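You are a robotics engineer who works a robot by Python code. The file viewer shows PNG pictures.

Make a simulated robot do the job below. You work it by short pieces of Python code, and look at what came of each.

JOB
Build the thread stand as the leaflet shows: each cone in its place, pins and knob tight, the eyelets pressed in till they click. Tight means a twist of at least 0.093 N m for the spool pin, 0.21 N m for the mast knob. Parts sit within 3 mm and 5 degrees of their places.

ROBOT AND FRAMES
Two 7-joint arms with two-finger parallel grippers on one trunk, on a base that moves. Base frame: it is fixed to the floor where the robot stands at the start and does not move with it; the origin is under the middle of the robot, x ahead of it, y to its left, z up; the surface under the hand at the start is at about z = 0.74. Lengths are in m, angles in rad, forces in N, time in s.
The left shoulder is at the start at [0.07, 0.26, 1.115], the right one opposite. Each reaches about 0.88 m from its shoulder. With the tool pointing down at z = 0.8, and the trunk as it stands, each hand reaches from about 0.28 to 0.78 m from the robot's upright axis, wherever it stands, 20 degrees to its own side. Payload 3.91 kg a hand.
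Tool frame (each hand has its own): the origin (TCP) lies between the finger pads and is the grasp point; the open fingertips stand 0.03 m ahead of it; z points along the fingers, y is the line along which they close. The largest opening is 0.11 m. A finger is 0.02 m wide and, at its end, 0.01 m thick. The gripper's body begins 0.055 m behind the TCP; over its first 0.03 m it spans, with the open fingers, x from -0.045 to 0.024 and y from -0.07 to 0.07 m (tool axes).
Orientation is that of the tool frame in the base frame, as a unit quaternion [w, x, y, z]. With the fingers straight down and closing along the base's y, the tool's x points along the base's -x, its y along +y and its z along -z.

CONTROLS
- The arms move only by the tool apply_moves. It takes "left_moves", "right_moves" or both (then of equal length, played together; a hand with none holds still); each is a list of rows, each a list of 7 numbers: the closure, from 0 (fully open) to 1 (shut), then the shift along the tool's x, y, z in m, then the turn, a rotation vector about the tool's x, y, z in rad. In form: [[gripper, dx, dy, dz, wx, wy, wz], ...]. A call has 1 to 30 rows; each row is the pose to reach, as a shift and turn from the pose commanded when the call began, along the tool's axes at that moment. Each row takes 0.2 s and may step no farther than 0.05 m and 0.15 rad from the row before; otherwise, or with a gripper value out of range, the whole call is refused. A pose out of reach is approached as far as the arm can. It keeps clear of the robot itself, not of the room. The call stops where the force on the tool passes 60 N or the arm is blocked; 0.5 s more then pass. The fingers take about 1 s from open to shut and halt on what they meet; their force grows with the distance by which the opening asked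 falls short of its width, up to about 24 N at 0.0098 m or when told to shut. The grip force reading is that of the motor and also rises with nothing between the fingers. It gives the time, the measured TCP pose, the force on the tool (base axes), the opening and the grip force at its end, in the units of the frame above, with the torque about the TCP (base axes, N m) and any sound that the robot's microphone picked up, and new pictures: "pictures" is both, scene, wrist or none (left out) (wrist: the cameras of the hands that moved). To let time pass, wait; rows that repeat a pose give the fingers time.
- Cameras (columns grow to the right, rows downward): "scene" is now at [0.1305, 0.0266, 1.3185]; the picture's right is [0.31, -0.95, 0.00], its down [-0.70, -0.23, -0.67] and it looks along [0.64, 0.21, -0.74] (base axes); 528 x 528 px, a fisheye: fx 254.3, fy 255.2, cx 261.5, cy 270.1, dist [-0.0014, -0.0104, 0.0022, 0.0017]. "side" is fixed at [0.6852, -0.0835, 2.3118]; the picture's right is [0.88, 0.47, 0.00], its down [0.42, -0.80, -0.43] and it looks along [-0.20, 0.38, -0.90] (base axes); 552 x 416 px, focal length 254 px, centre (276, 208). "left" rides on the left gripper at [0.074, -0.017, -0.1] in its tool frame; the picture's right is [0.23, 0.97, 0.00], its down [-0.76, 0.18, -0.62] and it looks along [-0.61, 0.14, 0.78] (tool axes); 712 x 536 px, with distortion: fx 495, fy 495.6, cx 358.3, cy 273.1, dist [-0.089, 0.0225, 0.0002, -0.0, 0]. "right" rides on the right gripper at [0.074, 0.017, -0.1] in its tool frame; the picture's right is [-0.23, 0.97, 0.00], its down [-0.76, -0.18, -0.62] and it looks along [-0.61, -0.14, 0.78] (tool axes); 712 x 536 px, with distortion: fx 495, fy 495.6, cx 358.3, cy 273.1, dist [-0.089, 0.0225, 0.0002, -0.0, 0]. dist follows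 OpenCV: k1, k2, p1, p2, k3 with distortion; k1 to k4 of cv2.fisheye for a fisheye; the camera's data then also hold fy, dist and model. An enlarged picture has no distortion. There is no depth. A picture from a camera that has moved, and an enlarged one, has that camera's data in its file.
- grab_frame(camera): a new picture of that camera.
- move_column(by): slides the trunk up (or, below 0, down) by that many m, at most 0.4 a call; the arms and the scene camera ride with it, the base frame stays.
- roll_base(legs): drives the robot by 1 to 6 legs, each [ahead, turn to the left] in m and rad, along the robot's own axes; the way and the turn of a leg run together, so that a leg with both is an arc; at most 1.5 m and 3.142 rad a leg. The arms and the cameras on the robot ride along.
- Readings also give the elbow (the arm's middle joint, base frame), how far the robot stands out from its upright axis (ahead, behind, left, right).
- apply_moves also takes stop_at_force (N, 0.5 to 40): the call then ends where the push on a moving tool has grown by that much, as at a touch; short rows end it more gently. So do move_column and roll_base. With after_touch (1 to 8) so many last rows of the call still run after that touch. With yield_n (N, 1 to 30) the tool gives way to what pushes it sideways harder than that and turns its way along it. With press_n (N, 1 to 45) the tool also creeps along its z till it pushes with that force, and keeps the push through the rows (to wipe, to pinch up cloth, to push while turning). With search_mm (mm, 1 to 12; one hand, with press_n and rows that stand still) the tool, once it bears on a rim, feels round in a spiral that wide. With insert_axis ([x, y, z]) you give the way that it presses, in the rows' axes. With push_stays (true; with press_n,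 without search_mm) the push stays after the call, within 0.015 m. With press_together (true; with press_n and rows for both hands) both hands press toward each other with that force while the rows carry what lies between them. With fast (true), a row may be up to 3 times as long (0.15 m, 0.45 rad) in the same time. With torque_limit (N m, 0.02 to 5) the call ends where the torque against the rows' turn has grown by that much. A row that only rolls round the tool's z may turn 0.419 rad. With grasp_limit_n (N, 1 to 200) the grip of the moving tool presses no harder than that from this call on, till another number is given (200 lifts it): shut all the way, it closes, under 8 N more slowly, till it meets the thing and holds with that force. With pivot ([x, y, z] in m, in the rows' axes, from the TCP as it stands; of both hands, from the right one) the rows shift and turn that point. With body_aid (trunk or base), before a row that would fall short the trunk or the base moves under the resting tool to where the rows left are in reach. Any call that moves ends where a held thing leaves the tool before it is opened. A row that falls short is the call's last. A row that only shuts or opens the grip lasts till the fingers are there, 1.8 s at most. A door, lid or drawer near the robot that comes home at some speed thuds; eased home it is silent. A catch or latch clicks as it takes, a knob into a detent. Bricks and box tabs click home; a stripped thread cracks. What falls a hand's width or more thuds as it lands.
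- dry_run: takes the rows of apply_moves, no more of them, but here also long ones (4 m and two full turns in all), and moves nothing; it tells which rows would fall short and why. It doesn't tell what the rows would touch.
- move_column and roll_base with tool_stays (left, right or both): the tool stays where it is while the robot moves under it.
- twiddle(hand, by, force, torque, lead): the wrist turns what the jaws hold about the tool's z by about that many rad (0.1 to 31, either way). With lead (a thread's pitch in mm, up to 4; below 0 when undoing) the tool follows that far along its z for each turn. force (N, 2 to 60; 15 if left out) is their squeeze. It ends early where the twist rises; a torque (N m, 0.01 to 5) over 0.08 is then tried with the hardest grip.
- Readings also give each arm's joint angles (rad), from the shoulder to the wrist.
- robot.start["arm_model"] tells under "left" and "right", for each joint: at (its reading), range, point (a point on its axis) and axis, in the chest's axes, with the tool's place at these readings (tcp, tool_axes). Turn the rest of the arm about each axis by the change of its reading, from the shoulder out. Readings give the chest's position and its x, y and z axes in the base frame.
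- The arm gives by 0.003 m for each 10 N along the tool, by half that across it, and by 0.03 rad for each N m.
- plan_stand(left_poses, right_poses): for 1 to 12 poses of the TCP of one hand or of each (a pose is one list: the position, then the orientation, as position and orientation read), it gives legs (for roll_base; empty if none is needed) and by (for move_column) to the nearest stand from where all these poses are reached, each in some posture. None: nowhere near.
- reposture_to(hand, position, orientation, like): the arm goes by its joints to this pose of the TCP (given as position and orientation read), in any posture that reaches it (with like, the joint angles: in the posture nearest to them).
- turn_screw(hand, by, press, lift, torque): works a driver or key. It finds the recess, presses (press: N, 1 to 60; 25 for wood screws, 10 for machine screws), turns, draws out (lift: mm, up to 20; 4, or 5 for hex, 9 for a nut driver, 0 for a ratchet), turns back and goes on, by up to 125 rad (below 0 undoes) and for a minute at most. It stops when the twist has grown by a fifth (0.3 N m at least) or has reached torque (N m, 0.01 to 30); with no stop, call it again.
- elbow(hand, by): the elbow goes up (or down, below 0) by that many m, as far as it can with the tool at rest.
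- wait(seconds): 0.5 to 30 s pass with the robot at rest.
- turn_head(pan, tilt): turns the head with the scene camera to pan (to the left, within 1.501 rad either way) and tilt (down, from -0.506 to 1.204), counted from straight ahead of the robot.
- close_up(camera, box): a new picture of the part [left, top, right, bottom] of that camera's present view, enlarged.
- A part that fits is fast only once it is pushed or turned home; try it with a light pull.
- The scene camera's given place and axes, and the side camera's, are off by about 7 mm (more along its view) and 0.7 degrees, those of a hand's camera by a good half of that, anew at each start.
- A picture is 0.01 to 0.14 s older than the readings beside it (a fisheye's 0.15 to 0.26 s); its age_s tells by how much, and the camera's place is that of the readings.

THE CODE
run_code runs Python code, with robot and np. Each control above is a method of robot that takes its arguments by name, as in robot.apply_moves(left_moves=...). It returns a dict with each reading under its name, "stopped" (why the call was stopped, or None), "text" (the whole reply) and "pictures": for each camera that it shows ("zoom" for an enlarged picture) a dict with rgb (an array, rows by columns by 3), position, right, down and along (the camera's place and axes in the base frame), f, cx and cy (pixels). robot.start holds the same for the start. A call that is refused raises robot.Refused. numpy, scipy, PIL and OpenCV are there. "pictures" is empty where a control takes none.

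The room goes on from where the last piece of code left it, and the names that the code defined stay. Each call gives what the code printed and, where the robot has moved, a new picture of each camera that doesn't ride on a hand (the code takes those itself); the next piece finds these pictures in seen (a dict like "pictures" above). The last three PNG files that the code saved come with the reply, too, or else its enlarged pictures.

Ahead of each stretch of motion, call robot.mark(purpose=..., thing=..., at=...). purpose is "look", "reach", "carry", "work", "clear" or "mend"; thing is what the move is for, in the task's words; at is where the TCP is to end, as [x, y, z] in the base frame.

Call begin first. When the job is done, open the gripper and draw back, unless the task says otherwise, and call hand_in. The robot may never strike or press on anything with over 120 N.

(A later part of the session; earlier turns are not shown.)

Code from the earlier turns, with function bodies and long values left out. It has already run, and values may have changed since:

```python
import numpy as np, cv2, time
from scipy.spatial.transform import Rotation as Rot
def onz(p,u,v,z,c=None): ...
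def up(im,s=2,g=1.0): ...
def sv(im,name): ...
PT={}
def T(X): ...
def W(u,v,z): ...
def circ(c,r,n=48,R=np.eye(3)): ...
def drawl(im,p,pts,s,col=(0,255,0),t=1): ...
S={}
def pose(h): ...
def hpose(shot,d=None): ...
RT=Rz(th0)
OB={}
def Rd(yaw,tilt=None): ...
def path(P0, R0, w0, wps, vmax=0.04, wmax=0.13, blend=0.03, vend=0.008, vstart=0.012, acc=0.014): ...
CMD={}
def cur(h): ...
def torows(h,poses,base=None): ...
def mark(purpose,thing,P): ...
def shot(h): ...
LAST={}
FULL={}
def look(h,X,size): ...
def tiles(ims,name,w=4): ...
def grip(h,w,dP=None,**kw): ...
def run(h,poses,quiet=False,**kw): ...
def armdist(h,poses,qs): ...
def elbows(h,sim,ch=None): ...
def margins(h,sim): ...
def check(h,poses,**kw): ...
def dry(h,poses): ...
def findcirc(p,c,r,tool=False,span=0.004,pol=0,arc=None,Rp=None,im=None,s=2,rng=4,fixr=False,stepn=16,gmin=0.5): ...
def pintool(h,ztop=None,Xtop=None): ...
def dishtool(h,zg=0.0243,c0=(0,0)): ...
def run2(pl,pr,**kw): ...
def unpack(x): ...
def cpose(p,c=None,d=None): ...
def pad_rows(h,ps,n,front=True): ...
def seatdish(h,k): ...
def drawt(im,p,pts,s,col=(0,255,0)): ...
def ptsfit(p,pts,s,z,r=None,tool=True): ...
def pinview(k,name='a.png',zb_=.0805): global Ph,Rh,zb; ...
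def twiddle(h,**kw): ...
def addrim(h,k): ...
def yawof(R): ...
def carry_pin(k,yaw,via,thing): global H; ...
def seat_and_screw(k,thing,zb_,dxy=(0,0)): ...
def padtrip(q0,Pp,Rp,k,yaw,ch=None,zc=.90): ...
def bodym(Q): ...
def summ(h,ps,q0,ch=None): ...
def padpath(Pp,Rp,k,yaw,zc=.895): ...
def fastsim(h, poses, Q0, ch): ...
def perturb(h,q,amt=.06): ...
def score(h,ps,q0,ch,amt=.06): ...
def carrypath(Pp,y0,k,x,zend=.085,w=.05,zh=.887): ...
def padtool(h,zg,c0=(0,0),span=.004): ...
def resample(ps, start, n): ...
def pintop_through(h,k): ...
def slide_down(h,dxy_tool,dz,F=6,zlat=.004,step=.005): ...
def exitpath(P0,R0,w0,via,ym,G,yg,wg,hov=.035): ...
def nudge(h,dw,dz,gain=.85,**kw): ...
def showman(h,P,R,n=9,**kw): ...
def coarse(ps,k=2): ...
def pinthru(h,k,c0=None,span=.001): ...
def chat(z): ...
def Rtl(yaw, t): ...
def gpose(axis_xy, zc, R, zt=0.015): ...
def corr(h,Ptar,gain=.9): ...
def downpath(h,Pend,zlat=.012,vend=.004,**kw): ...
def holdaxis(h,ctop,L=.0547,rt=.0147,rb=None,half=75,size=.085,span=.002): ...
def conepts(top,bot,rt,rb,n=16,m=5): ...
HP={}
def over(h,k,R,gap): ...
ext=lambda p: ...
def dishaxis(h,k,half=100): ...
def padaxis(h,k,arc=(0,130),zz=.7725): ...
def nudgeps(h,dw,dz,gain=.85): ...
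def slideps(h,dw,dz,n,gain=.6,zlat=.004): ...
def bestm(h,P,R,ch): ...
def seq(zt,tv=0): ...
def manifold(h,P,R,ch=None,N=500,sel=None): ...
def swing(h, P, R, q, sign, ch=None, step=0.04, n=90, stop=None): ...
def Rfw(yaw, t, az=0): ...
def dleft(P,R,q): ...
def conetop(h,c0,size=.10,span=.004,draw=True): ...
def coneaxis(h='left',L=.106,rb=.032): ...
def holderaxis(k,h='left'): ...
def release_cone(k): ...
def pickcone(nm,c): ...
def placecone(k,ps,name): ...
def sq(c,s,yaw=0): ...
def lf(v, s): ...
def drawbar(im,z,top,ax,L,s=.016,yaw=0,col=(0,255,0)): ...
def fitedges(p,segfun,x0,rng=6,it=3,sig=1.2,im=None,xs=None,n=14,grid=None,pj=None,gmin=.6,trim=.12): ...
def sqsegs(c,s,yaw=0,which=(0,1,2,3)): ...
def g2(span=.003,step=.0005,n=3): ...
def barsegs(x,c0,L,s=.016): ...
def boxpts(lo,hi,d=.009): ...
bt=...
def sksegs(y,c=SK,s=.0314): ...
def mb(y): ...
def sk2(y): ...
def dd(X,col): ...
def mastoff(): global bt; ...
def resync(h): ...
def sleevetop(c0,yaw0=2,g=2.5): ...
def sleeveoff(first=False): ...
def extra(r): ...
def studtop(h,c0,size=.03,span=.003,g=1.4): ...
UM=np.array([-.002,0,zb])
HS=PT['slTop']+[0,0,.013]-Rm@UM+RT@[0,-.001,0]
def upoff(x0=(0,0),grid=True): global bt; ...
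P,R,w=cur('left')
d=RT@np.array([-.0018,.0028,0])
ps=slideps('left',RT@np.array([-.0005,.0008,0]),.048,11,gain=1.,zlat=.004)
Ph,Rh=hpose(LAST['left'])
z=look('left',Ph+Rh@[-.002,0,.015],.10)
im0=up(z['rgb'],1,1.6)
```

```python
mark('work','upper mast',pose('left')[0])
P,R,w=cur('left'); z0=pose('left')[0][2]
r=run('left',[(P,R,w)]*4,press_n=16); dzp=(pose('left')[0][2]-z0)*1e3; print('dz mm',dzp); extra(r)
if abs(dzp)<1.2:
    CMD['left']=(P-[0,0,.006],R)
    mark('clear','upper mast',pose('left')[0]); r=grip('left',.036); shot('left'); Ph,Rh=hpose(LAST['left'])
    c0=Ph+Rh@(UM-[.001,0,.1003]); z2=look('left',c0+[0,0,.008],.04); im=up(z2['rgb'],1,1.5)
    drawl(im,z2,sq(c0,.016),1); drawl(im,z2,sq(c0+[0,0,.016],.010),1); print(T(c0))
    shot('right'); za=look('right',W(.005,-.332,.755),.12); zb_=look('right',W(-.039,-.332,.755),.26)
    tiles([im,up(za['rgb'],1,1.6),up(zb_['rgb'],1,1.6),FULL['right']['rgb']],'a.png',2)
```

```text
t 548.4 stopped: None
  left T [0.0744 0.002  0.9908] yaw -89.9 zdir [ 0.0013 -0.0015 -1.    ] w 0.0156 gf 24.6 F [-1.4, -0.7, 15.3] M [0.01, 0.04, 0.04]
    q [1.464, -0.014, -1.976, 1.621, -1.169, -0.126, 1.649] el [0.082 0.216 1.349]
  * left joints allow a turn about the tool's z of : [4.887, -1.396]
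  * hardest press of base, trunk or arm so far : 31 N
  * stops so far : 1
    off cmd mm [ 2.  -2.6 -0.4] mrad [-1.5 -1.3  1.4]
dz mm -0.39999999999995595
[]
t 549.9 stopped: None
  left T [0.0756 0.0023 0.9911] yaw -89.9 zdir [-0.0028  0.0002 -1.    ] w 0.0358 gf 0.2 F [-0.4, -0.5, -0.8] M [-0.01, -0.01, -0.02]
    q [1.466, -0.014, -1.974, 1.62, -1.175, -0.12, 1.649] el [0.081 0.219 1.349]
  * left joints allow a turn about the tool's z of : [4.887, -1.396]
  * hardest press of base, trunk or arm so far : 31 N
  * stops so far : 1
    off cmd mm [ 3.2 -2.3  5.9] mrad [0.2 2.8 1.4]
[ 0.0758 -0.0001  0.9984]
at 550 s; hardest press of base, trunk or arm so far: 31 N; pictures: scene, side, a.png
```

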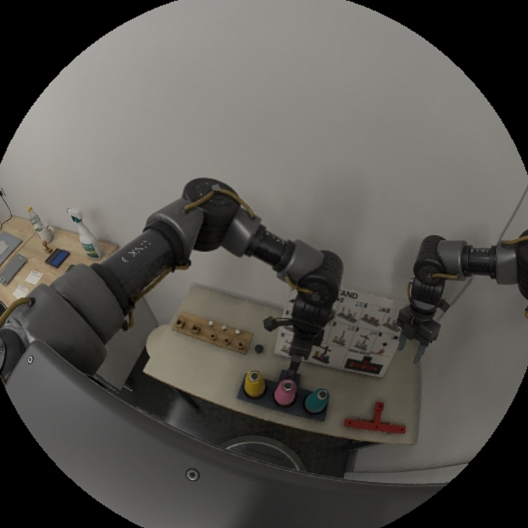

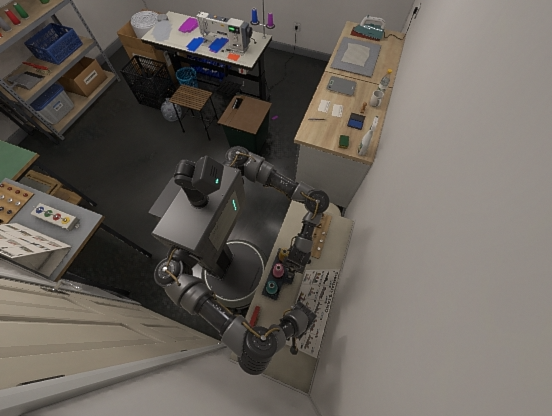

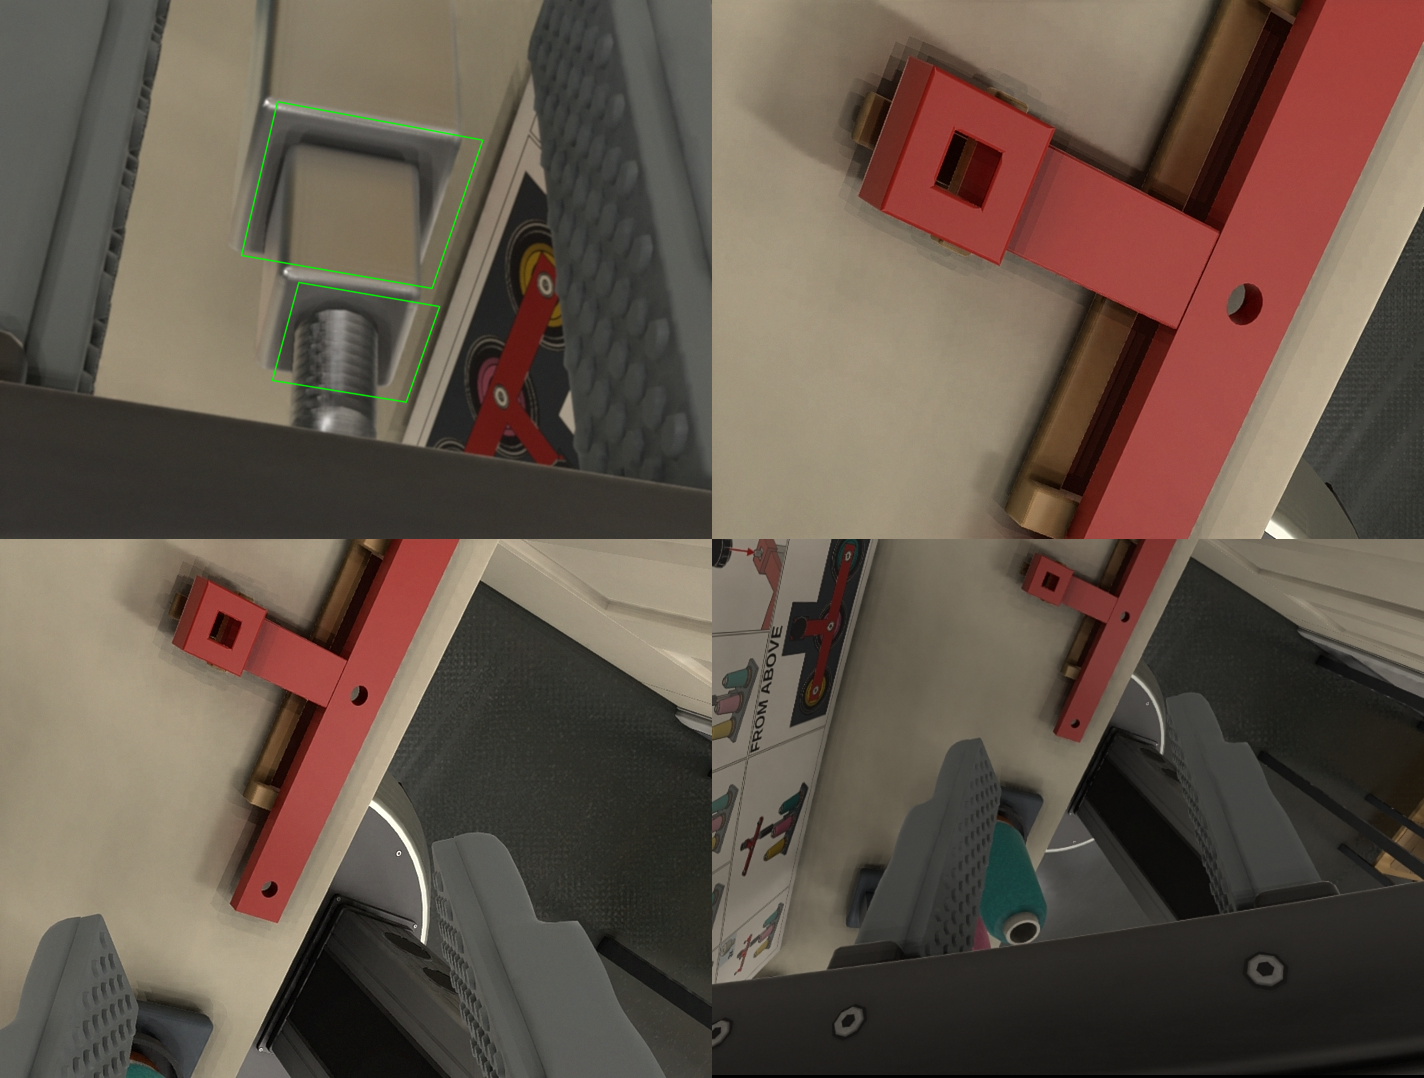

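```python
PT['upTop']=W(.0745,0,1.0255); OB['mastU']=('cyl',.0745,0,.93,1.0255,.0113,.0113)
im=up(za['rgb'],2,1.6)
def Wq(u,v,z): return W(u,v,z)
hubc=PT['hub']
def armsegs(y):
    c=hubc+RT@[y[0],y[1],0]; return sqsegs(c,y[3],y[2])
xh,n,e=fitedges(za,armsegs,[0,0,0,.026],rng=4,grid=g2(.003,n=4),xs=[1e-3,1e-3,1,1e-3]); print(xh,n,e)
c=hubc+RT@[xh[0],xh[1],0]; cu,cv,_=T(c); drawl(im,za,sq(c,xh[3],xh[2]),2); drawl(im,za,sq(c,.0106,xh[2]),2); drawl(im,za,sq(c-[0,0,.016],xh[3],xh[2]),2,(0,255,255))
for zz,col in ((.760,(255,255,0)),): drawl(im,za,[W(cu-.013,cv+.01,zz),W(cu-.064,cv+.01,zz),W(cu-.064,cv-.01,zz),W(cu-.013,cv-.01,zz)],2,col)
for uu in (0,-.01,-.02): drawl(im,za,[W(uu,cv+.07,.74),W(uu,cv-.07,.74)],2,(255,0,255))
sv(im,'a.png')
qr=np.array(S['right_joint angles']); PRk,RRk,wk=cur('right')
for tl in (15,20,25):
    Rg=Rtl(180,tl); G=W(.004,-.332,.756)-Rg@[0,0,.02]
    p2=path(PRk,RRk,.05,[(G+[0,0,.07],Rg,.04,.03),(G,None,None)])
    print(tl,len(p2),dry('right',p2)[1][:150])
    p2+=path(G,Rg,.03,[(G+[0,0,.04],None,None,.02),(W(.085,-.29,.90),None,None,.08),(W(.085,-.2,1.075),None,None,.05),(W(.05,0,1.08),None,None)])
    check('right',p2,thr=.03,skip=('redarm',))
```

```text
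numpy/_core/fromnumeric.py:3860: RuntimeWarning: Mean of empty slice.
  return _methods._mean(a, axis=axis, dtype=dtype,
numpy/_core/_methods.py:144: RuntimeWarning: invalid value encountered in scalar divide
  ret = ret.dtype.type(ret / rcount)
[ 0.4793  0.4795  0.0277 -0.9333] 0 nan
15 12 every row is in reach
 check right 28 rows; ik err max 0.0001 q end [ 1.77 -0.1  -2.1   1.66 -0.96  0.41  0.17] | finger-table 4mm@11, arm-rwall 6mm@7, finger-mastU 23mm@25
   margins [1.15 0.3  0.03 0.69 0.31 1.6  2.44] elbow v -0.43 -0.21 z 1.25 1.47
20 12 every row is in reach
 check right 28 rows; ik err max 0.0001 q end [ 1.75 -0.1  -2.11  1.59 -0.97  0.51  0.12] | finger-table 3mm@11, arm-rwall 18mm@7, finger-mastU 24mm@25
   margins [1.16 0.3  0.02 0.76 0.31 1.5  2.43] elbow v -0.42 -0.21 z 1.24 1.47
25 12 every row is in reach
 check right 28 rows; ik err max 0.0001 q end [ 1.72 -0.11 -2.11  1.51 -1.01  0.61  0.05] | finger-table 2mm@11, finger-mastU 25mm@25, arm-rwall 29mm@6
   margins [1.19 0.29 0.01 0.84 0.31 1.39 2.39] elbow v -0.41 -0.2 z 1.23 1.46
at 550 s; hardest press of base, trunk or arm so far: 31 N; pictures: scene, side, a.png
```

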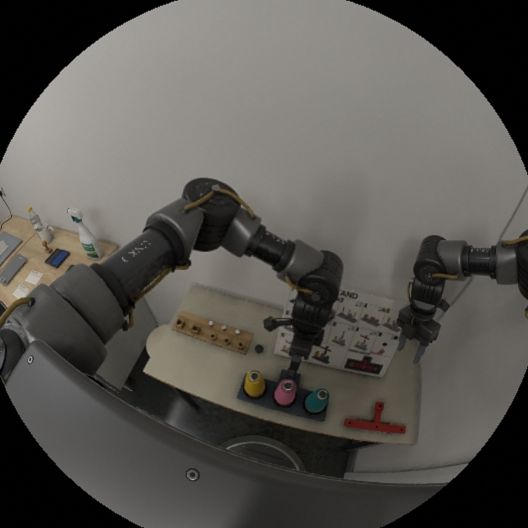

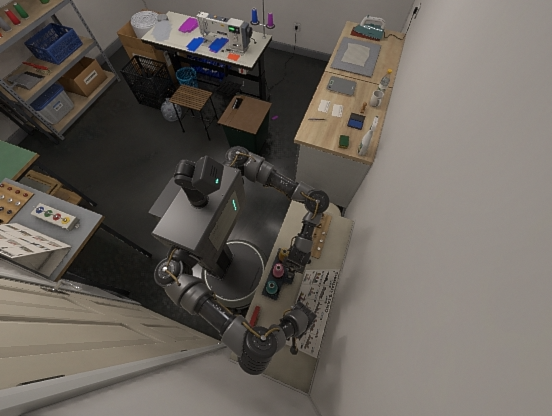

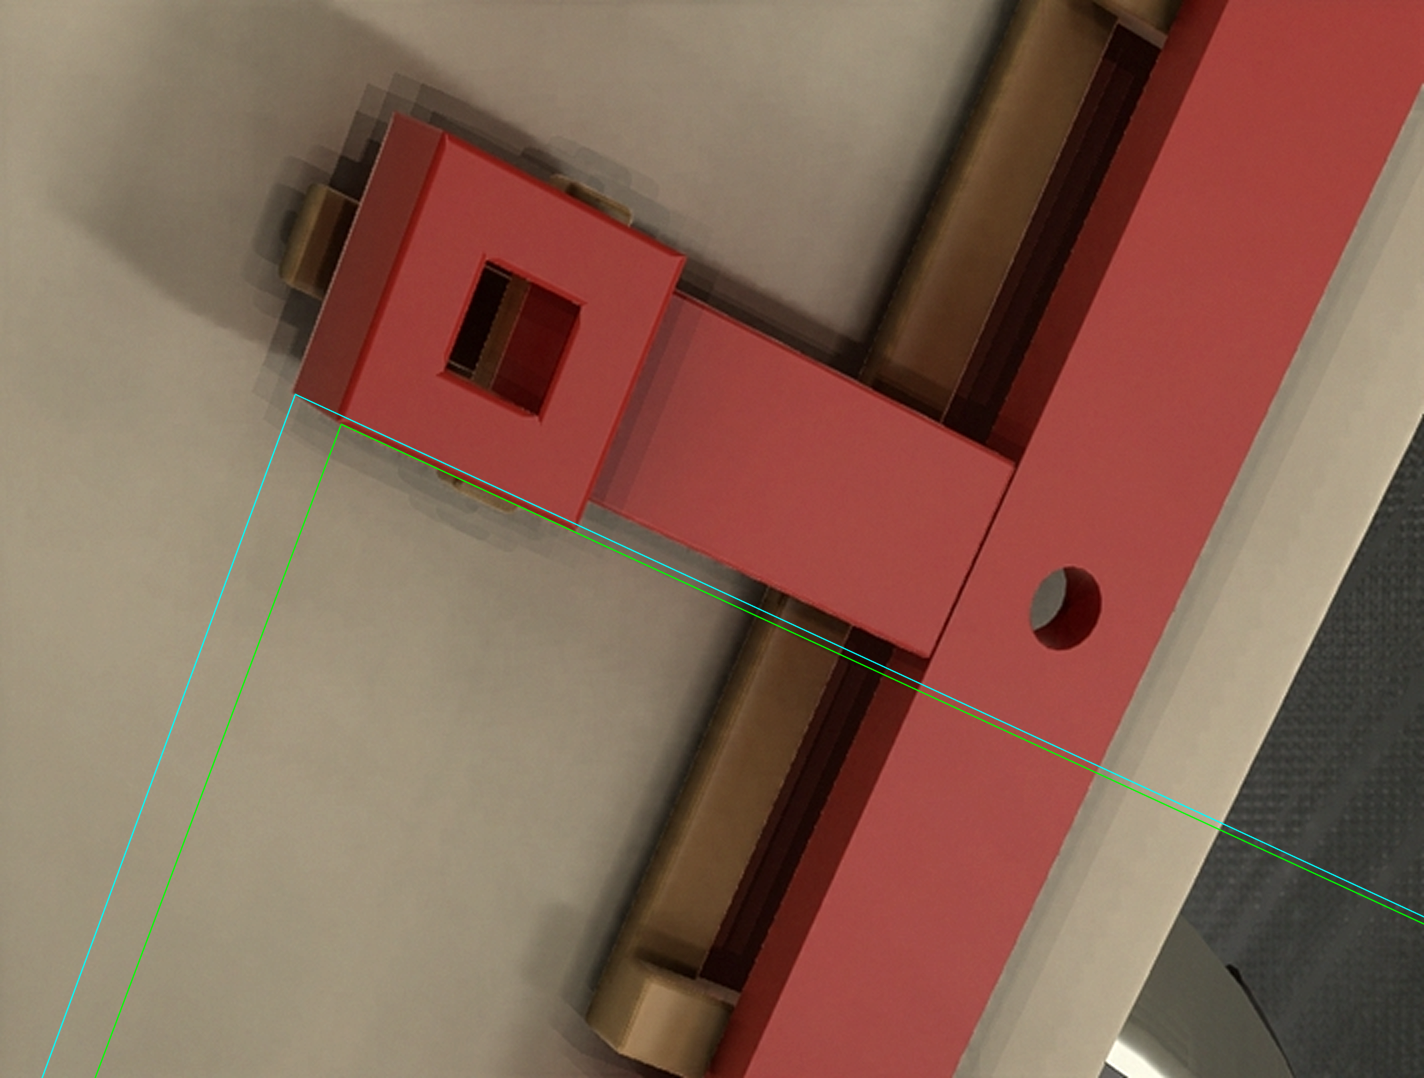

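```python
def P2(u,v,z,p=za): return T(onz(p,u/2,v/2,z)).round(4)
print('hub',[P2(*a,.768) for a in ((443,131),(686,257),(578,524),(341,420))])
print('hole',[P2(*a,.768) for a in ((486,256),(585,304),(540,419),(440,374))])
for zz in (.754,.752,.75): print('hub bottom',zz,[P2(*a,zz) for a in ((397,112),(294,392))])
for zz in (.761,.76): print('stem',zz,[P2(*a,zz) for a in ((676,293),(1016,464),(930,657),(590,501))])
print('rail back',[P2(*a,.74) for a in ((865,375),(765,590),(590,1018))])
for zz in (.746,.75,.752): print('rail top front',zz,[P2(*a,zz) for a in ((945,420),(848,628))],'top back',P2(785,597,zz),'stops',P2(632,215,zz),P2(515,510,zz))
print('bar low back edge',[P2(760,960,zz) for zz in (.753,.751,.749)],'top',P2(800,950,.761))
shot('scene'); zs=look('scene',W(.005,-.332,.755),.1); sv(up(zs['rgb'],2,1.6),'a.png')
```

```text
hub [array([ 0.0497, -0.3473,  0.768 ]), array([ 0.0215, -0.3473,  0.768 ]), array([ 0.0215, -0.3203,  0.768 ]), array([ 0.049 , -0.3198,  0.768 ])]
hole [array([ 0.0411, -0.3391,  0.768 ]), array([ 0.0297, -0.3393,  0.768 ]), array([ 0.0296, -0.3278,  0.768 ]), array([ 0.0412, -0.3275,  0.768 ])]
hub bottom 0.754 [array([ 0.0498, -0.3473,  0.754 ]), array([ 0.0497, -0.3196,  0.754 ])]
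hub bottom 0.752 [array([ 0.0491, -0.3474,  0.752 ]), array([ 0.049 , -0.3196,  0.752 ])]
hub bottom 0.75 [array([ 0.0484, -0.3474,  0.75  ]), array([ 0.0484, -0.3195,  0.75  ])]
stem 0.761 [array([ 0.0181, -0.3441,  0.761 ]), array([-0.0262, -0.3443,  0.761 ]), array([-0.0263, -0.3228,  0.761 ]), array([ 0.0182, -0.3225,  0.761 ])]
stem 0.76 [array([ 0.0176, -0.3441,  0.76  ]), array([-0.0268, -0.3444,  0.76  ]), array([-0.0269, -0.3228,  0.76  ]), array([ 0.0178, -0.3225,  0.76  ])]
rail back [array([-0.0156, -0.3458,  0.74  ]), array([-0.0147, -0.321 ,  0.74  ]), array([-0.0158, -0.2692,  0.74  ])]
rail top front 0.746 [array([-0.0239, -0.3453,  0.746 ]), array([-0.0233, -0.3213,  0.746 ])] top back [-0.0144 -0.3215  0.746 ] stops [ 0.0195 -0.3491  0.746 ] [ 0.0195 -0.3179  0.746 ]
rail top front 0.75 [array([-0.0218, -0.3452,  0.75  ]), array([-0.0212, -0.3215,  0.75  ])] top back [-0.0125 -0.3216  0.75  ] stops [ 0.0212 -0.349   0.75  ] [ 0.0211 -0.3181  0.75  ]
rail top front 0.752 [array([-0.0208, -0.3452,  0.752 ]), array([-0.0202, -0.3216,  0.752 ])] top back [-0.0115 -0.3217  0.752 ] stops [ 0.022  -0.3489  0.752 ] [ 0.0219 -0.3182  0.752 ]
bar low back edge [array([-0.0267, -0.2846,  0.753 ]), array([-0.0277, -0.2843,  0.751 ]), array([-0.0288, -0.284 ,  0.749 ])] top [-0.0266 -0.2883  0.761 ]
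at 550 s; hardest press of base, trunk or arm so far: 31 N; pictures: a.png
```

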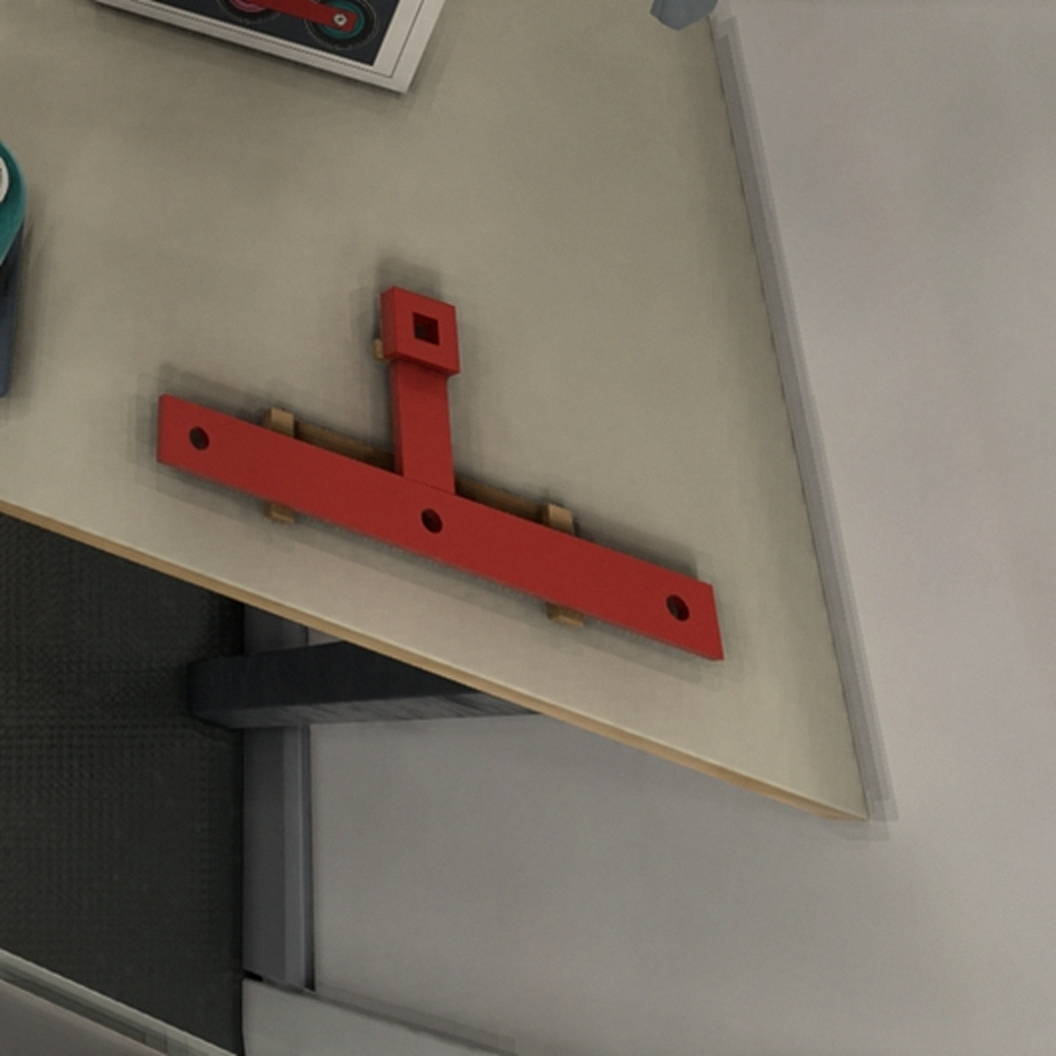

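```python
Rg=Rtl(180,22); GA=W(.001,-.3330,.757)-Rg@[0,0,.02]; HA=GA-Rg@[0,0,.04]
PRk,RRk,wk=cur('right'); PL,RL,wL=cur('left')
pr=path(PRk,RRk,wk,[(W(.075,-.305,.885),Rg,.042,.05),(HA+RT@[.002,.002,0],None,None)],vend=.005)
WL=W(.15,.27,.93)
pl=path(PL,RL,wL,[(PL+RT@[-.002,.07,.016],None,None,.03),(WL,Rd(-90),.05)])
n=max(len(pr),len(pl)); pr=resample(pr,cur('right'),n); pl=resample(pl,cur('left'),n)
t=robot.dry_run(left_moves=torows('left',pl),right_moves=torows('right',pr))['text']; print(n,t)
check('right',pr+[(GA,Rg,.042)],thr=.035); check('left',pl,thr=.03); print([T(p[0]).round(3) for p in pl[:4]])
```

```text
12 every row is in reach
 check right 13 rows; ik err max 0.0001 q end [ 1.18  0.36 -2.56  1.22 -0.62  0.29 -0.58] | finger-redarm -14mm@12, finger-table 4mm@12
   margins [1.24 0.73 0.01 0.95 0.31 1.63 2.42] elbow v -0.39 -0.37 z 1.24 1.43
 check left 12 rows; ik err max 0.0000 q end [ 1.43  0.54 -2.14  1.54 -0.93 -0.1   1.02] | finger-mastU 6mm@0, body-mastU 18mm@0, finger-slv 25mm@0
   margins [1.48 0.43 0.43 0.7  0.3  1.82 1.34] elbow v 0.23 0.42 z 1.34 1.36
[array([0.072, 0.019, 0.989]), array([0.071, 0.042, 0.994]), array([0.074, 0.07 , 0.995]), array([0.081, 0.1  , 0.991])]
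at 550 s; hardest press of base, trunk or arm so far: 31 N; pictures: scene, side
```

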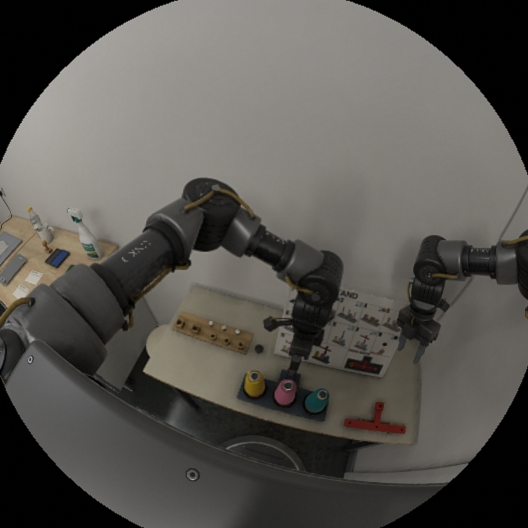

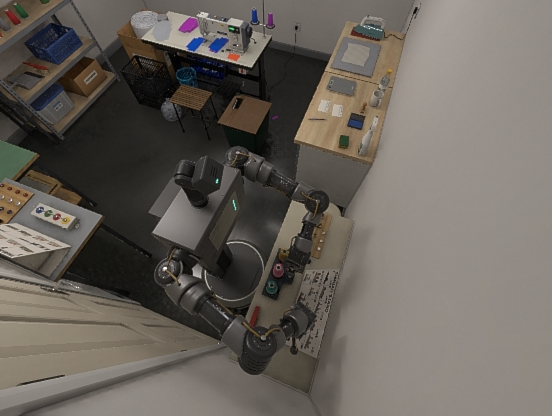

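```python
mark('reach','red arm',GA)
r=run2(pl,pr); resync('left')
shot('right'); Ph,Rh=hpose(LAST['right'])
HUB=W(.0355,-.3335,.768)
def armmodel(c,Rw=None):
    # outline of the red arm, hub top centre c, axes Rw (columns: back, left, up)
    Rw=RT if Rw is None else Rw; f=lambda u,v,z:c+Rw@np.array([u,v,z])
    hub=[f(.014,.014,0),f(-.014,.014,0),f(-.014,-.014,0),f(.014,-.014,0),f(.014,.014,0)]
    hole=[f(.0055,.0055,0),f(-.0055,.0055,0),f(-.0055,-.0055,0),f(.0055,-.0055,0),f(.0055,.0055,0)]
    back=[f(.014,.014,0),f(.014,.014,-.015),f(.014,-.014,-.015),f(.014,-.014,0)]
    stem=[f(-.014,.011,-.007),f(-.062,.011,-.007),f(-.062,.115,-.007),f(-.088,.115,-.007),f(-.088,-.115,-.007),f(-.062,-.115,-.007),f(-.062,-.011,-.007),f(-.014,-.011,-.007)]
    return [hub,hole,back,stem]
z=look('right',W(.015,-.333,.76),.09); im=up(z['rgb'],1,1.6)
for L in armmodel(HUB): drawl(im,z,L,1)
tiles([im,FULL['right']['rgb']],'a.png',2)
```

```text
t 552.7 stopped: None
  left T [0.1492 0.2697 0.9281] yaw -90.1 zdir [-0.0045 -0.004  -1.    ] w 0.0494 gf 0.1 F [0.4, -0.8, -0.9] M [0.06, 0.03, 0.05]
    q [1.429, 0.536, -2.145, 1.529, -0.92, -0.091, 1.014] el [0.045 0.423 1.338]
  right T [ 0.0217 -0.3313  0.8154] yaw -179.8 zdir [-0.368   0.0032 -0.9298] w 0.042 gf 0.0 F [-0.7, -0.3, -1.1] M [0.01, 0.01, -0.01]
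    q [1.162, 0.499, -2.199, 1.272, -0.946, 0.147, -0.756] el [ 0.007 -0.429  1.25 ]
  * left joints allow a turn about the tool's z of : [4.189, -2.094]
  * right joints allow a turn about the tool's z of : [4.014, -2.443]
  * hardest press of base, trunk or arm so far : 31 N
  * stops so far : 1
at 553 s; hardest press of base, trunk or arm so far: 31 N; pictures: scene, side, a.png
```

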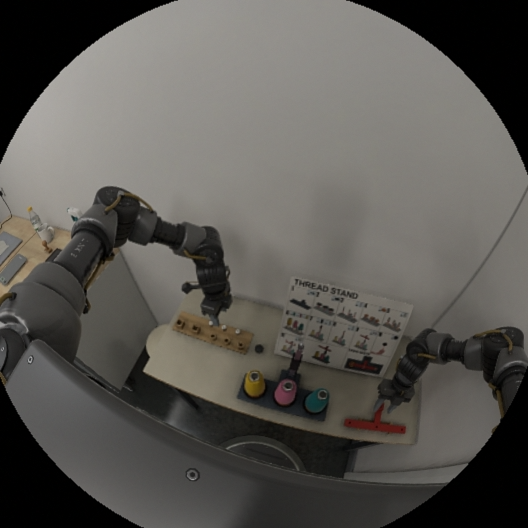

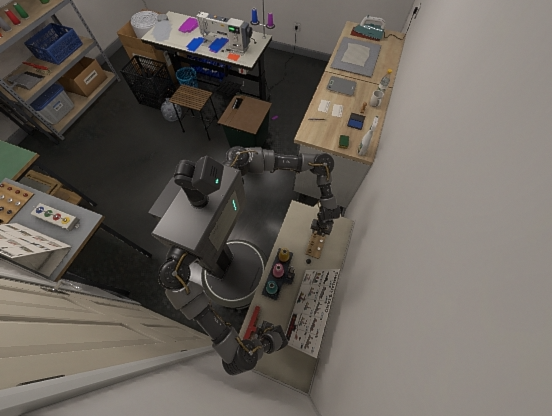

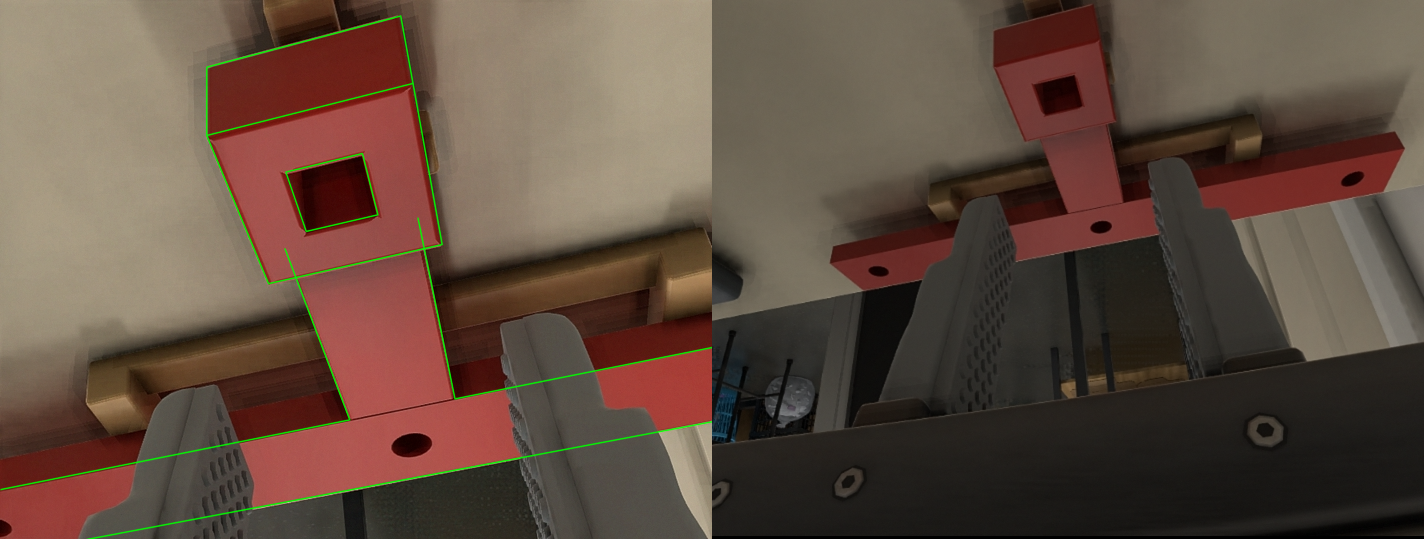

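```python
print(S['stands out'],T([*S['robot x, y, heading'][:2],0]))
Ph,Rh=hpose(LAST['right']); tar=W(.001,-.3335,.7572)-Rh@[0,0,.02]; P,R,w=cur('right'); dlt=tar-Ph; print((RT.T@dlt*1e3).round(1))
ps=path(P,R,w,[(P+dlt*[1,1,0]*.5+RT@[0,(RT.T@dlt)[1]*.4,0]+[0,0,dlt[2]*.45],None,None,.008),(P+dlt,None,None)],vend=.004); print(dry('right',ps)); check('right',ps,thr=.03,skip=('redarm',))
r=run('right',ps); print(S['stands out'])
shot('right'); Ph,Rh=hpose(LAST['right'])
def armsegs2(y,c,Rw=RT):
    Rr=Rw@Rot.from_rotvec(np.radians(y[3:6]) if len(y)>3 else [0,0,0]).as_matrix(); M=armmodel(c+RT@y[:3],Rr); hub,hole,back,stem=M
    return [(hub[0],hub[1]),(hub[2],hub[3]),(hub[3],hub[0]),(back[0],back[1]),(back[1],back[2]),(back[2],back[3])]
z=look('right',W(.02,-.333,.76),.08); im=up(z['rgb'],1,1.6)
for L in armmodel(HUB): drawl(im,z,L,1)
print('stem point in tool',Rh.T@(W(.001,-.3335,.757)-Ph))
tiles([im,FULL['right']['rgb']],'a.png',2)
```

```text
[0.576, 0.284, 0.514, 0.503] [-0.3663 -0.0036  0.    ]
[-14.1  -1.3 -40.1]
(0, 'every row is in reach')
 check right 3 rows; ik err max 0.0000 q end [ 1.07  0.44 -2.22  1.13 -0.89  0.17 -0.8 ] | finger-table 1mm@2, arm-rwall 20mm@0
   margins [1.85 0.84 0.35 1.09 0.54 1.83 2.2 ] elbow v -0.42 -0.41 z 1.21 1.23
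t 553.8 stopped: None
  right T [ 0.0075 -0.3331  0.7749] yaw -179.8 zdir [-0.368   0.0032 -0.9298] w 0.042 gf 0.1 F [-0.7, -0.2, -0.5] M [-0.01, -0.05, 0.04]
    q [1.068, 0.456, -2.211, 1.148, -0.885, 0.155, -0.799] el [-0.005 -0.412  1.217]
  * right joints allow a turn about the tool's z of : [4.363, -2.269]
  * hardest press of base, trunk or arm so far : 31 N
  * stops so far : 1
    off cmd mm [-3.9 -0.9  2.4] mrad [ 4.3 -7.1  2.2]
[0.576, 0.284, 0.514, 0.487]
stem point in tool [0.0001 0.0001 0.0189]
at 554 s; hardest press of base, trunk or arm so far: 31 N; pictures: scene, side, a.png
```

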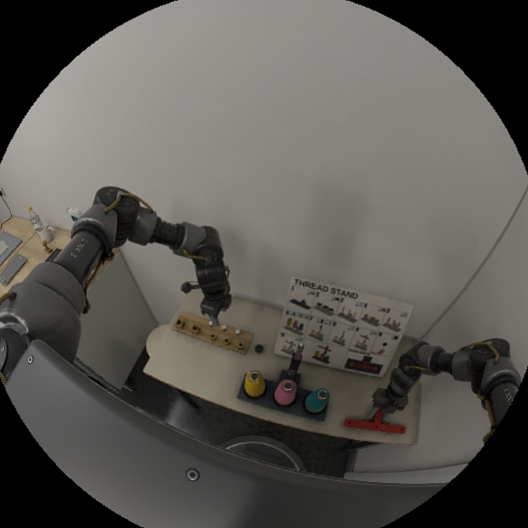

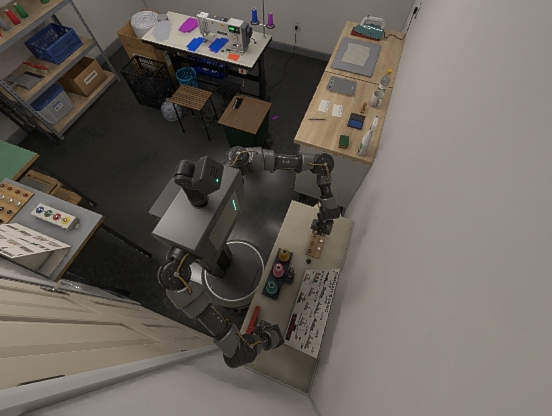

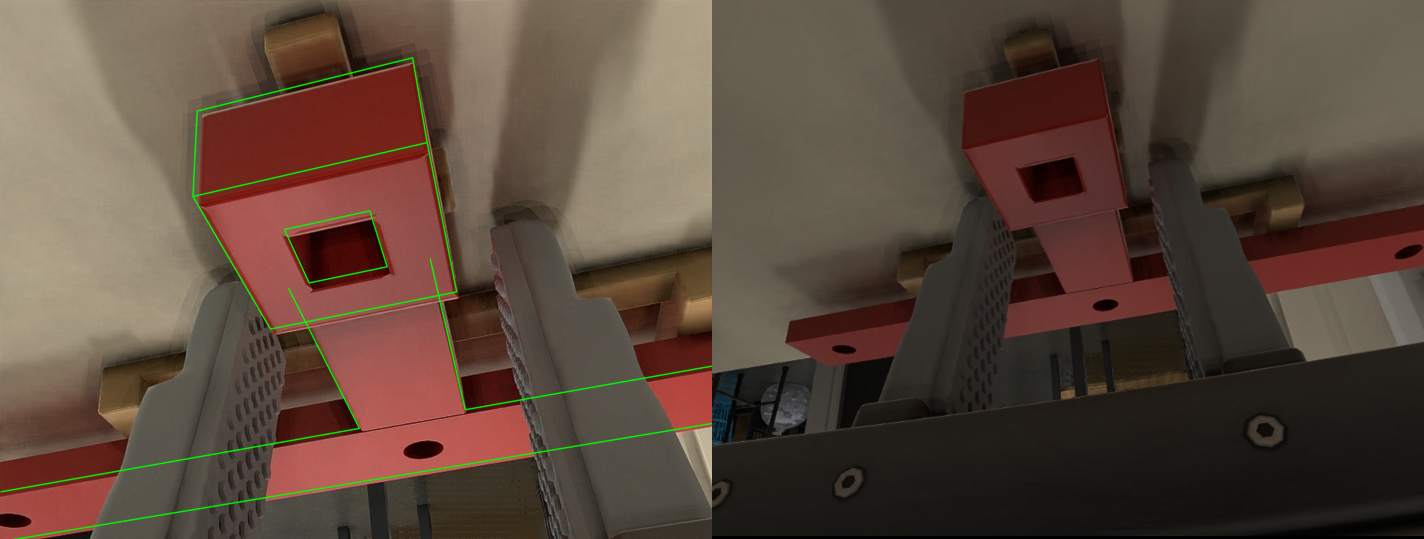

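```python
r=grip('right',.009); shot('right'); Ph,Rh=hpose(LAST['right'])
def armsegs3(y,c,Rw):
    Rr=Rw@Rot.from_rotvec(np.radians(y[3:6])).as_matrix(); c=c+RT@y[:3]; f=lambda u,v,z:c+Rr@np.array([u,v,z])
    return [(f(.014,.014,-.015),f(.014,-.014,-.015)),(f(.014,.014,0),f(.014,.014,-.015)),(f(.014,-.014,0),f(.014,-.014,-.015)),(f(.014,.014,0),f(-.014,.014,0)),(f(.014,-.014,0),f(-.014,-.014,0)),
            (f(.014,.014,0),f(.014,-.014,0)),
            (f(-.062,.05,-.007),f(-.062,.115,-.007)),(f(-.062,-.05,-.007),f(-.062,-.115,-.007)),(f(-.088,.055,-.007),f(-.088,.115,-.007)),(f(-.088,-.05,-.007),f(-.088,-.115,-.007)),(f(-.062,.115,-.007),f(-.088,.115,-.007))]
def fitarm(c,Rw,name='a.png',free=True):
    p=FULL['right']; im=up(p['rgb'],1,1.6)
    y,n,e=fitedges(p,lambda y:armsegs3(y,c,Rw),np.zeros(6),rng=4,sig=.8,im=im,xs=[1e-3]*3+[1.]*3,n=16,it=4); print('arm fit',(y[:3]*1e3).round(1),y[3:].round(2),n,round(e,2))
    return c+RT@y[:3],Rw@Rot.from_rotvec(np.radians(y[3:6])).as_matrix(),im
cA,RA,im=fitarm(HUB,RT); sv(im,'a.png')
ARM0=(Rh.T@(cA-Ph),Rh.T@RA); print(ARM0[0])
pts=np.vstack([boxpts((-.014,-.014,-.015),(.014,.014,0)),boxpts((-.062,-.011,-.015),(-.014,.011,-.007)),boxpts((-.088,-.115,-.015),(-.062,.115,-.007))])
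HP['right']=(HUB+pts@RT.T-Ph)@Rh
OB.pop('redarm',None); OB['cradle']=('box',(-.058,-.398,.74),(-.015,-.268,.757))
PR,RR,wR=cur('right'); offR=Ph-PR
hub_t=Rh.T@(HUB-Ph); HB=PT['upTop']+[0,0,.015+.014]-Rh@hub_t-offR; print(T(HB))
for v1,v2 in (((.035,-.305,.84),(.075,-.245,.96)),((.04,-.295,.83),(.09,-.24,.94)),((.045,-.285,.83),(.09,-.23,.95))):
    ps=path(PR,RR,wR,[(PR+[0,0,.016],None,None,.006),(W(*v1),None,None,.04),(W(*v2),None,None,.06),(W(.075,-.16,HB[2]+.012),None,None,.05),(HB+[0,0,.010],None,None,.01),(HB,None,None)],vend=.005,vstart=.008,acc=.01)
    print(len(ps),dry('right',ps+[(HB-[0,0,.04],RR,wR)])[1][:200]); check('right',[(p+offR,R,w) for p,R,w in ps],held=HP['right'],thr=.03)
```

```text
t 554.5 stopped: None
  right T [ 0.0075 -0.3329  0.7749] yaw -179.8 zdir [-0.368   0.0032 -0.9298] w 0.0211 gf 24.1 F [0.0, 0.1, 0.3] M [-0.03, -0.02, -0.04]
    q [1.068, 0.454, -2.211, 1.148, -0.885, 0.155, -0.799] el [-0.004 -0.413  1.215]
  * right joints allow a turn about the tool's z of : [4.363, -2.269]
  * hardest press of base, trunk or arm so far : 31 N
  * stops so far : 1
    off cmd mm [-3.9 -0.7  2.4] mrad [ 4.3 -7.1  2.2]
arm fit [-1.3  0.3  0.9] [-0.17 -0.56  0.7 ] 166 0.41
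[ 0.0266 -0.     -0.0044]
[0.0504 0.0012 1.059 ]
17 every row is in reach
 check right 17 rows; ik err max 0.0001 q end [ 1.54 -0.06 -1.85  1.48 -1.31  0.37 -0.06] | finger-cradle 7mm@0, held-cradle 9mm@0, held-mastU 14mm@16, arm-rwall 15mm@1, finger-table 16mm@0, finger-mastU 18mm@16, held-table 26mm@0
   margins [1.38 0.35 0.36 0.83 0.14 1.62 2.22] elbow v -0.42 -0.22 z 1.23 1.4
17 every row is in reach
 check right 17 rows; ik err max 0.0001 q end [ 1.53 -0.05 -1.84  1.48 -1.32  0.37 -0.06] | finger-cradle 7mm@0, held-cradle 9mm@0, held-mastU 14mm@16, finger-table 16mm@0, arm-rwall 17mm@0, finger-mastU 18mm@16, held-coneRp 19mm@5, held-table 26mm@0
   margins [1.39 0.35 0.36 0.84 0.13 1.63 2.23] elbow v -0.42 -0.22 z 1.23 1.39
17 every row is in reach
 check right 17 rows; ik err max 0.0001 q end [ 1.53 -0.05 -1.84  1.47 -1.32  0.37 -0.06] | finger-cradle 7mm@0, held-cradle 9mm@0, held-coneRp 13mm@5, held-mastU 14mm@16, finger-table 16mm@0, arm-rwall 17mm@0, finger-mastU 18mm@16, held-table 26mm@0
   margins [1.39 0.35 0.36 0.84 0.13 1.63 2.23] elbow v -0.42 -0.22 z 1.23 1.39
at 555 s; hardest press of base, trunk or arm so far: 31 N; pictures: scene, side, a.png
```

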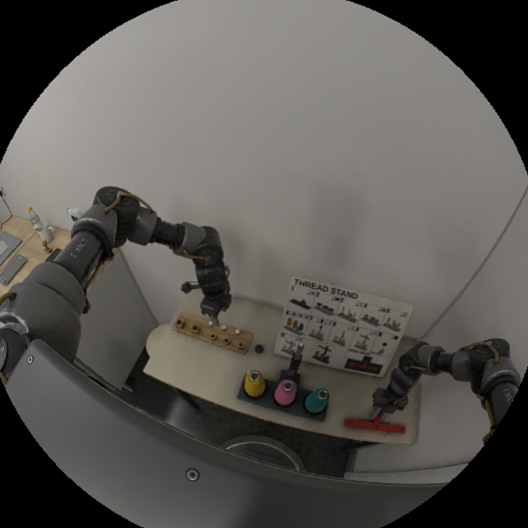

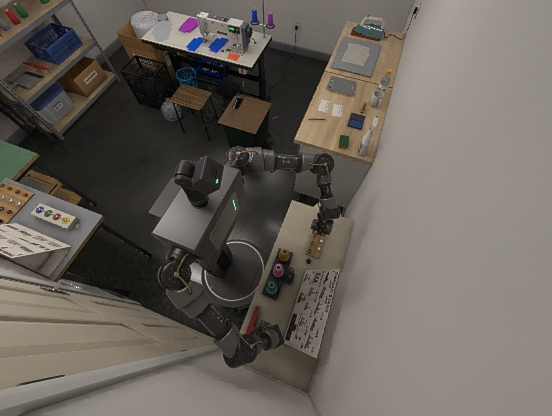

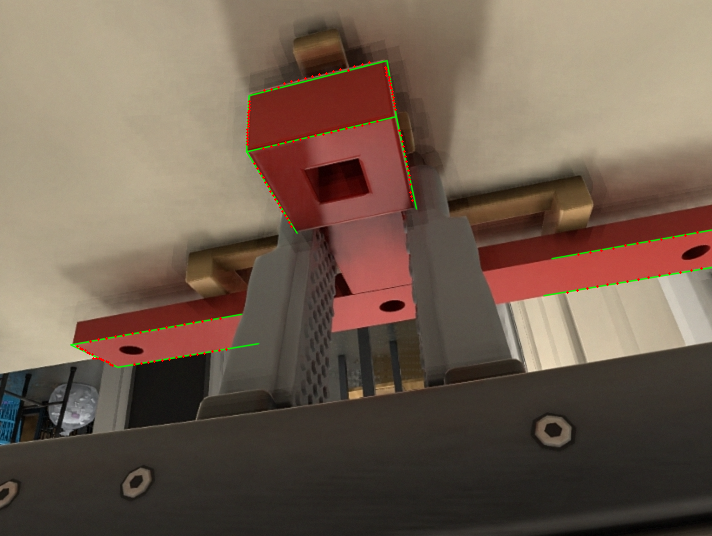

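```python
ps=path(PR,RR,wR,[(PR+[0,0,.016],None,None,.006),(W(.042,-.298,.835),None,None,.04),(W(.085,-.25,.955),None,None,.06),(W(.07,-.16,HB[2]+.012),None,None,.05),(HB+[0,0,.010],None,None,.01),(HB,None,None)],vend=.005,vstart=.008,acc=.01)
d=dry('right',ps); print(d); check('right',[(p+offR,R,w) for p,R,w in ps],held=HP['right'],thr=.03); print([T(p[0]+offR).round(3) for p in ps[:4]])
if d[0]==0:
    mark('carry','red arm',HB-[0,0,.04])
    r=run('right',ps); extra(r); shot('right'); Ph,Rh=hpose(LAST['right'])
    cA,RA,im=fitarm(Ph+Rh@ARM0[0],Rh@ARM0[1]); print(T(cA))
    z=look('right',PT['upTop']+[0,0,0],.07); im2=up(z['rgb'],1,1.5); zM=z
    drawl(im2,z,sq(PT['upTop']-[0,0,.0265],.016),1); drawl(im2,z,sq(PT['upTop']-[0,0,.011],.010),1); drawl(im2,z,circ(PT['upTop'],.002),1)
    shot('scene'); zs=look('scene',PT['upTop']+[0,0,.005],.05)
    tiles([im,im2,up(zs['rgb'],1,1.8)],'a.png',2)
```

```text
(0, 'every row is in reach')
 check right 17 rows; ik err max 0.0001 q end [ 1.54 -0.06 -1.85  1.48 -1.31  0.37 -0.06] | finger-cradle 7mm@0, held-cradle 9mm@0, held-mastU 14mm@16, finger-table 16mm@0, arm-rwall 17mm@0, finger-mastU 18mm@16, held-table 26mm@0
   margins [1.39 0.35 0.36 0.82 0.14 1.63 2.22] elbow v -0.42 -0.22 z 1.23 1.4
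[array([ 0.008, -0.333,  0.788]), array([ 0.018, -0.323,  0.805]), array([ 0.032, -0.306,  0.829]), array([ 0.047, -0.289,  0.862])]
t 558.3 stopped: None
  right T [0.0445 0.0005 1.06  ] yaw -179.8 zdir [-0.368   0.0032 -0.9298] w 0.0211 gf 24.1 F [-0.8, 1.3, -0.7] M [0.01, -0.06, 0.02]
    q [1.595, -0.063, -1.948, 1.52, -1.194, 0.421, -0.002] el [ 0.075 -0.215  1.4  ]
  * right joints allow a turn about the tool's z of : [2.967, -3.316]
  * hardest press of base, trunk or arm so far : 31 N
  * stops so far : 1
    off cmd mm [-5.9 -0.8  1. ] mrad [ 4.3 -7.1  2.2]
[]
arm fit [-0.1  0.1 -0.5] [ 0.02  0.36 -0.02] 166 0.49
[ 0.0718 -0.0003  1.0543]
at 558 s; hardest press of base, trunk or arm so far: 31 N; pictures: scene, side, a.png
```

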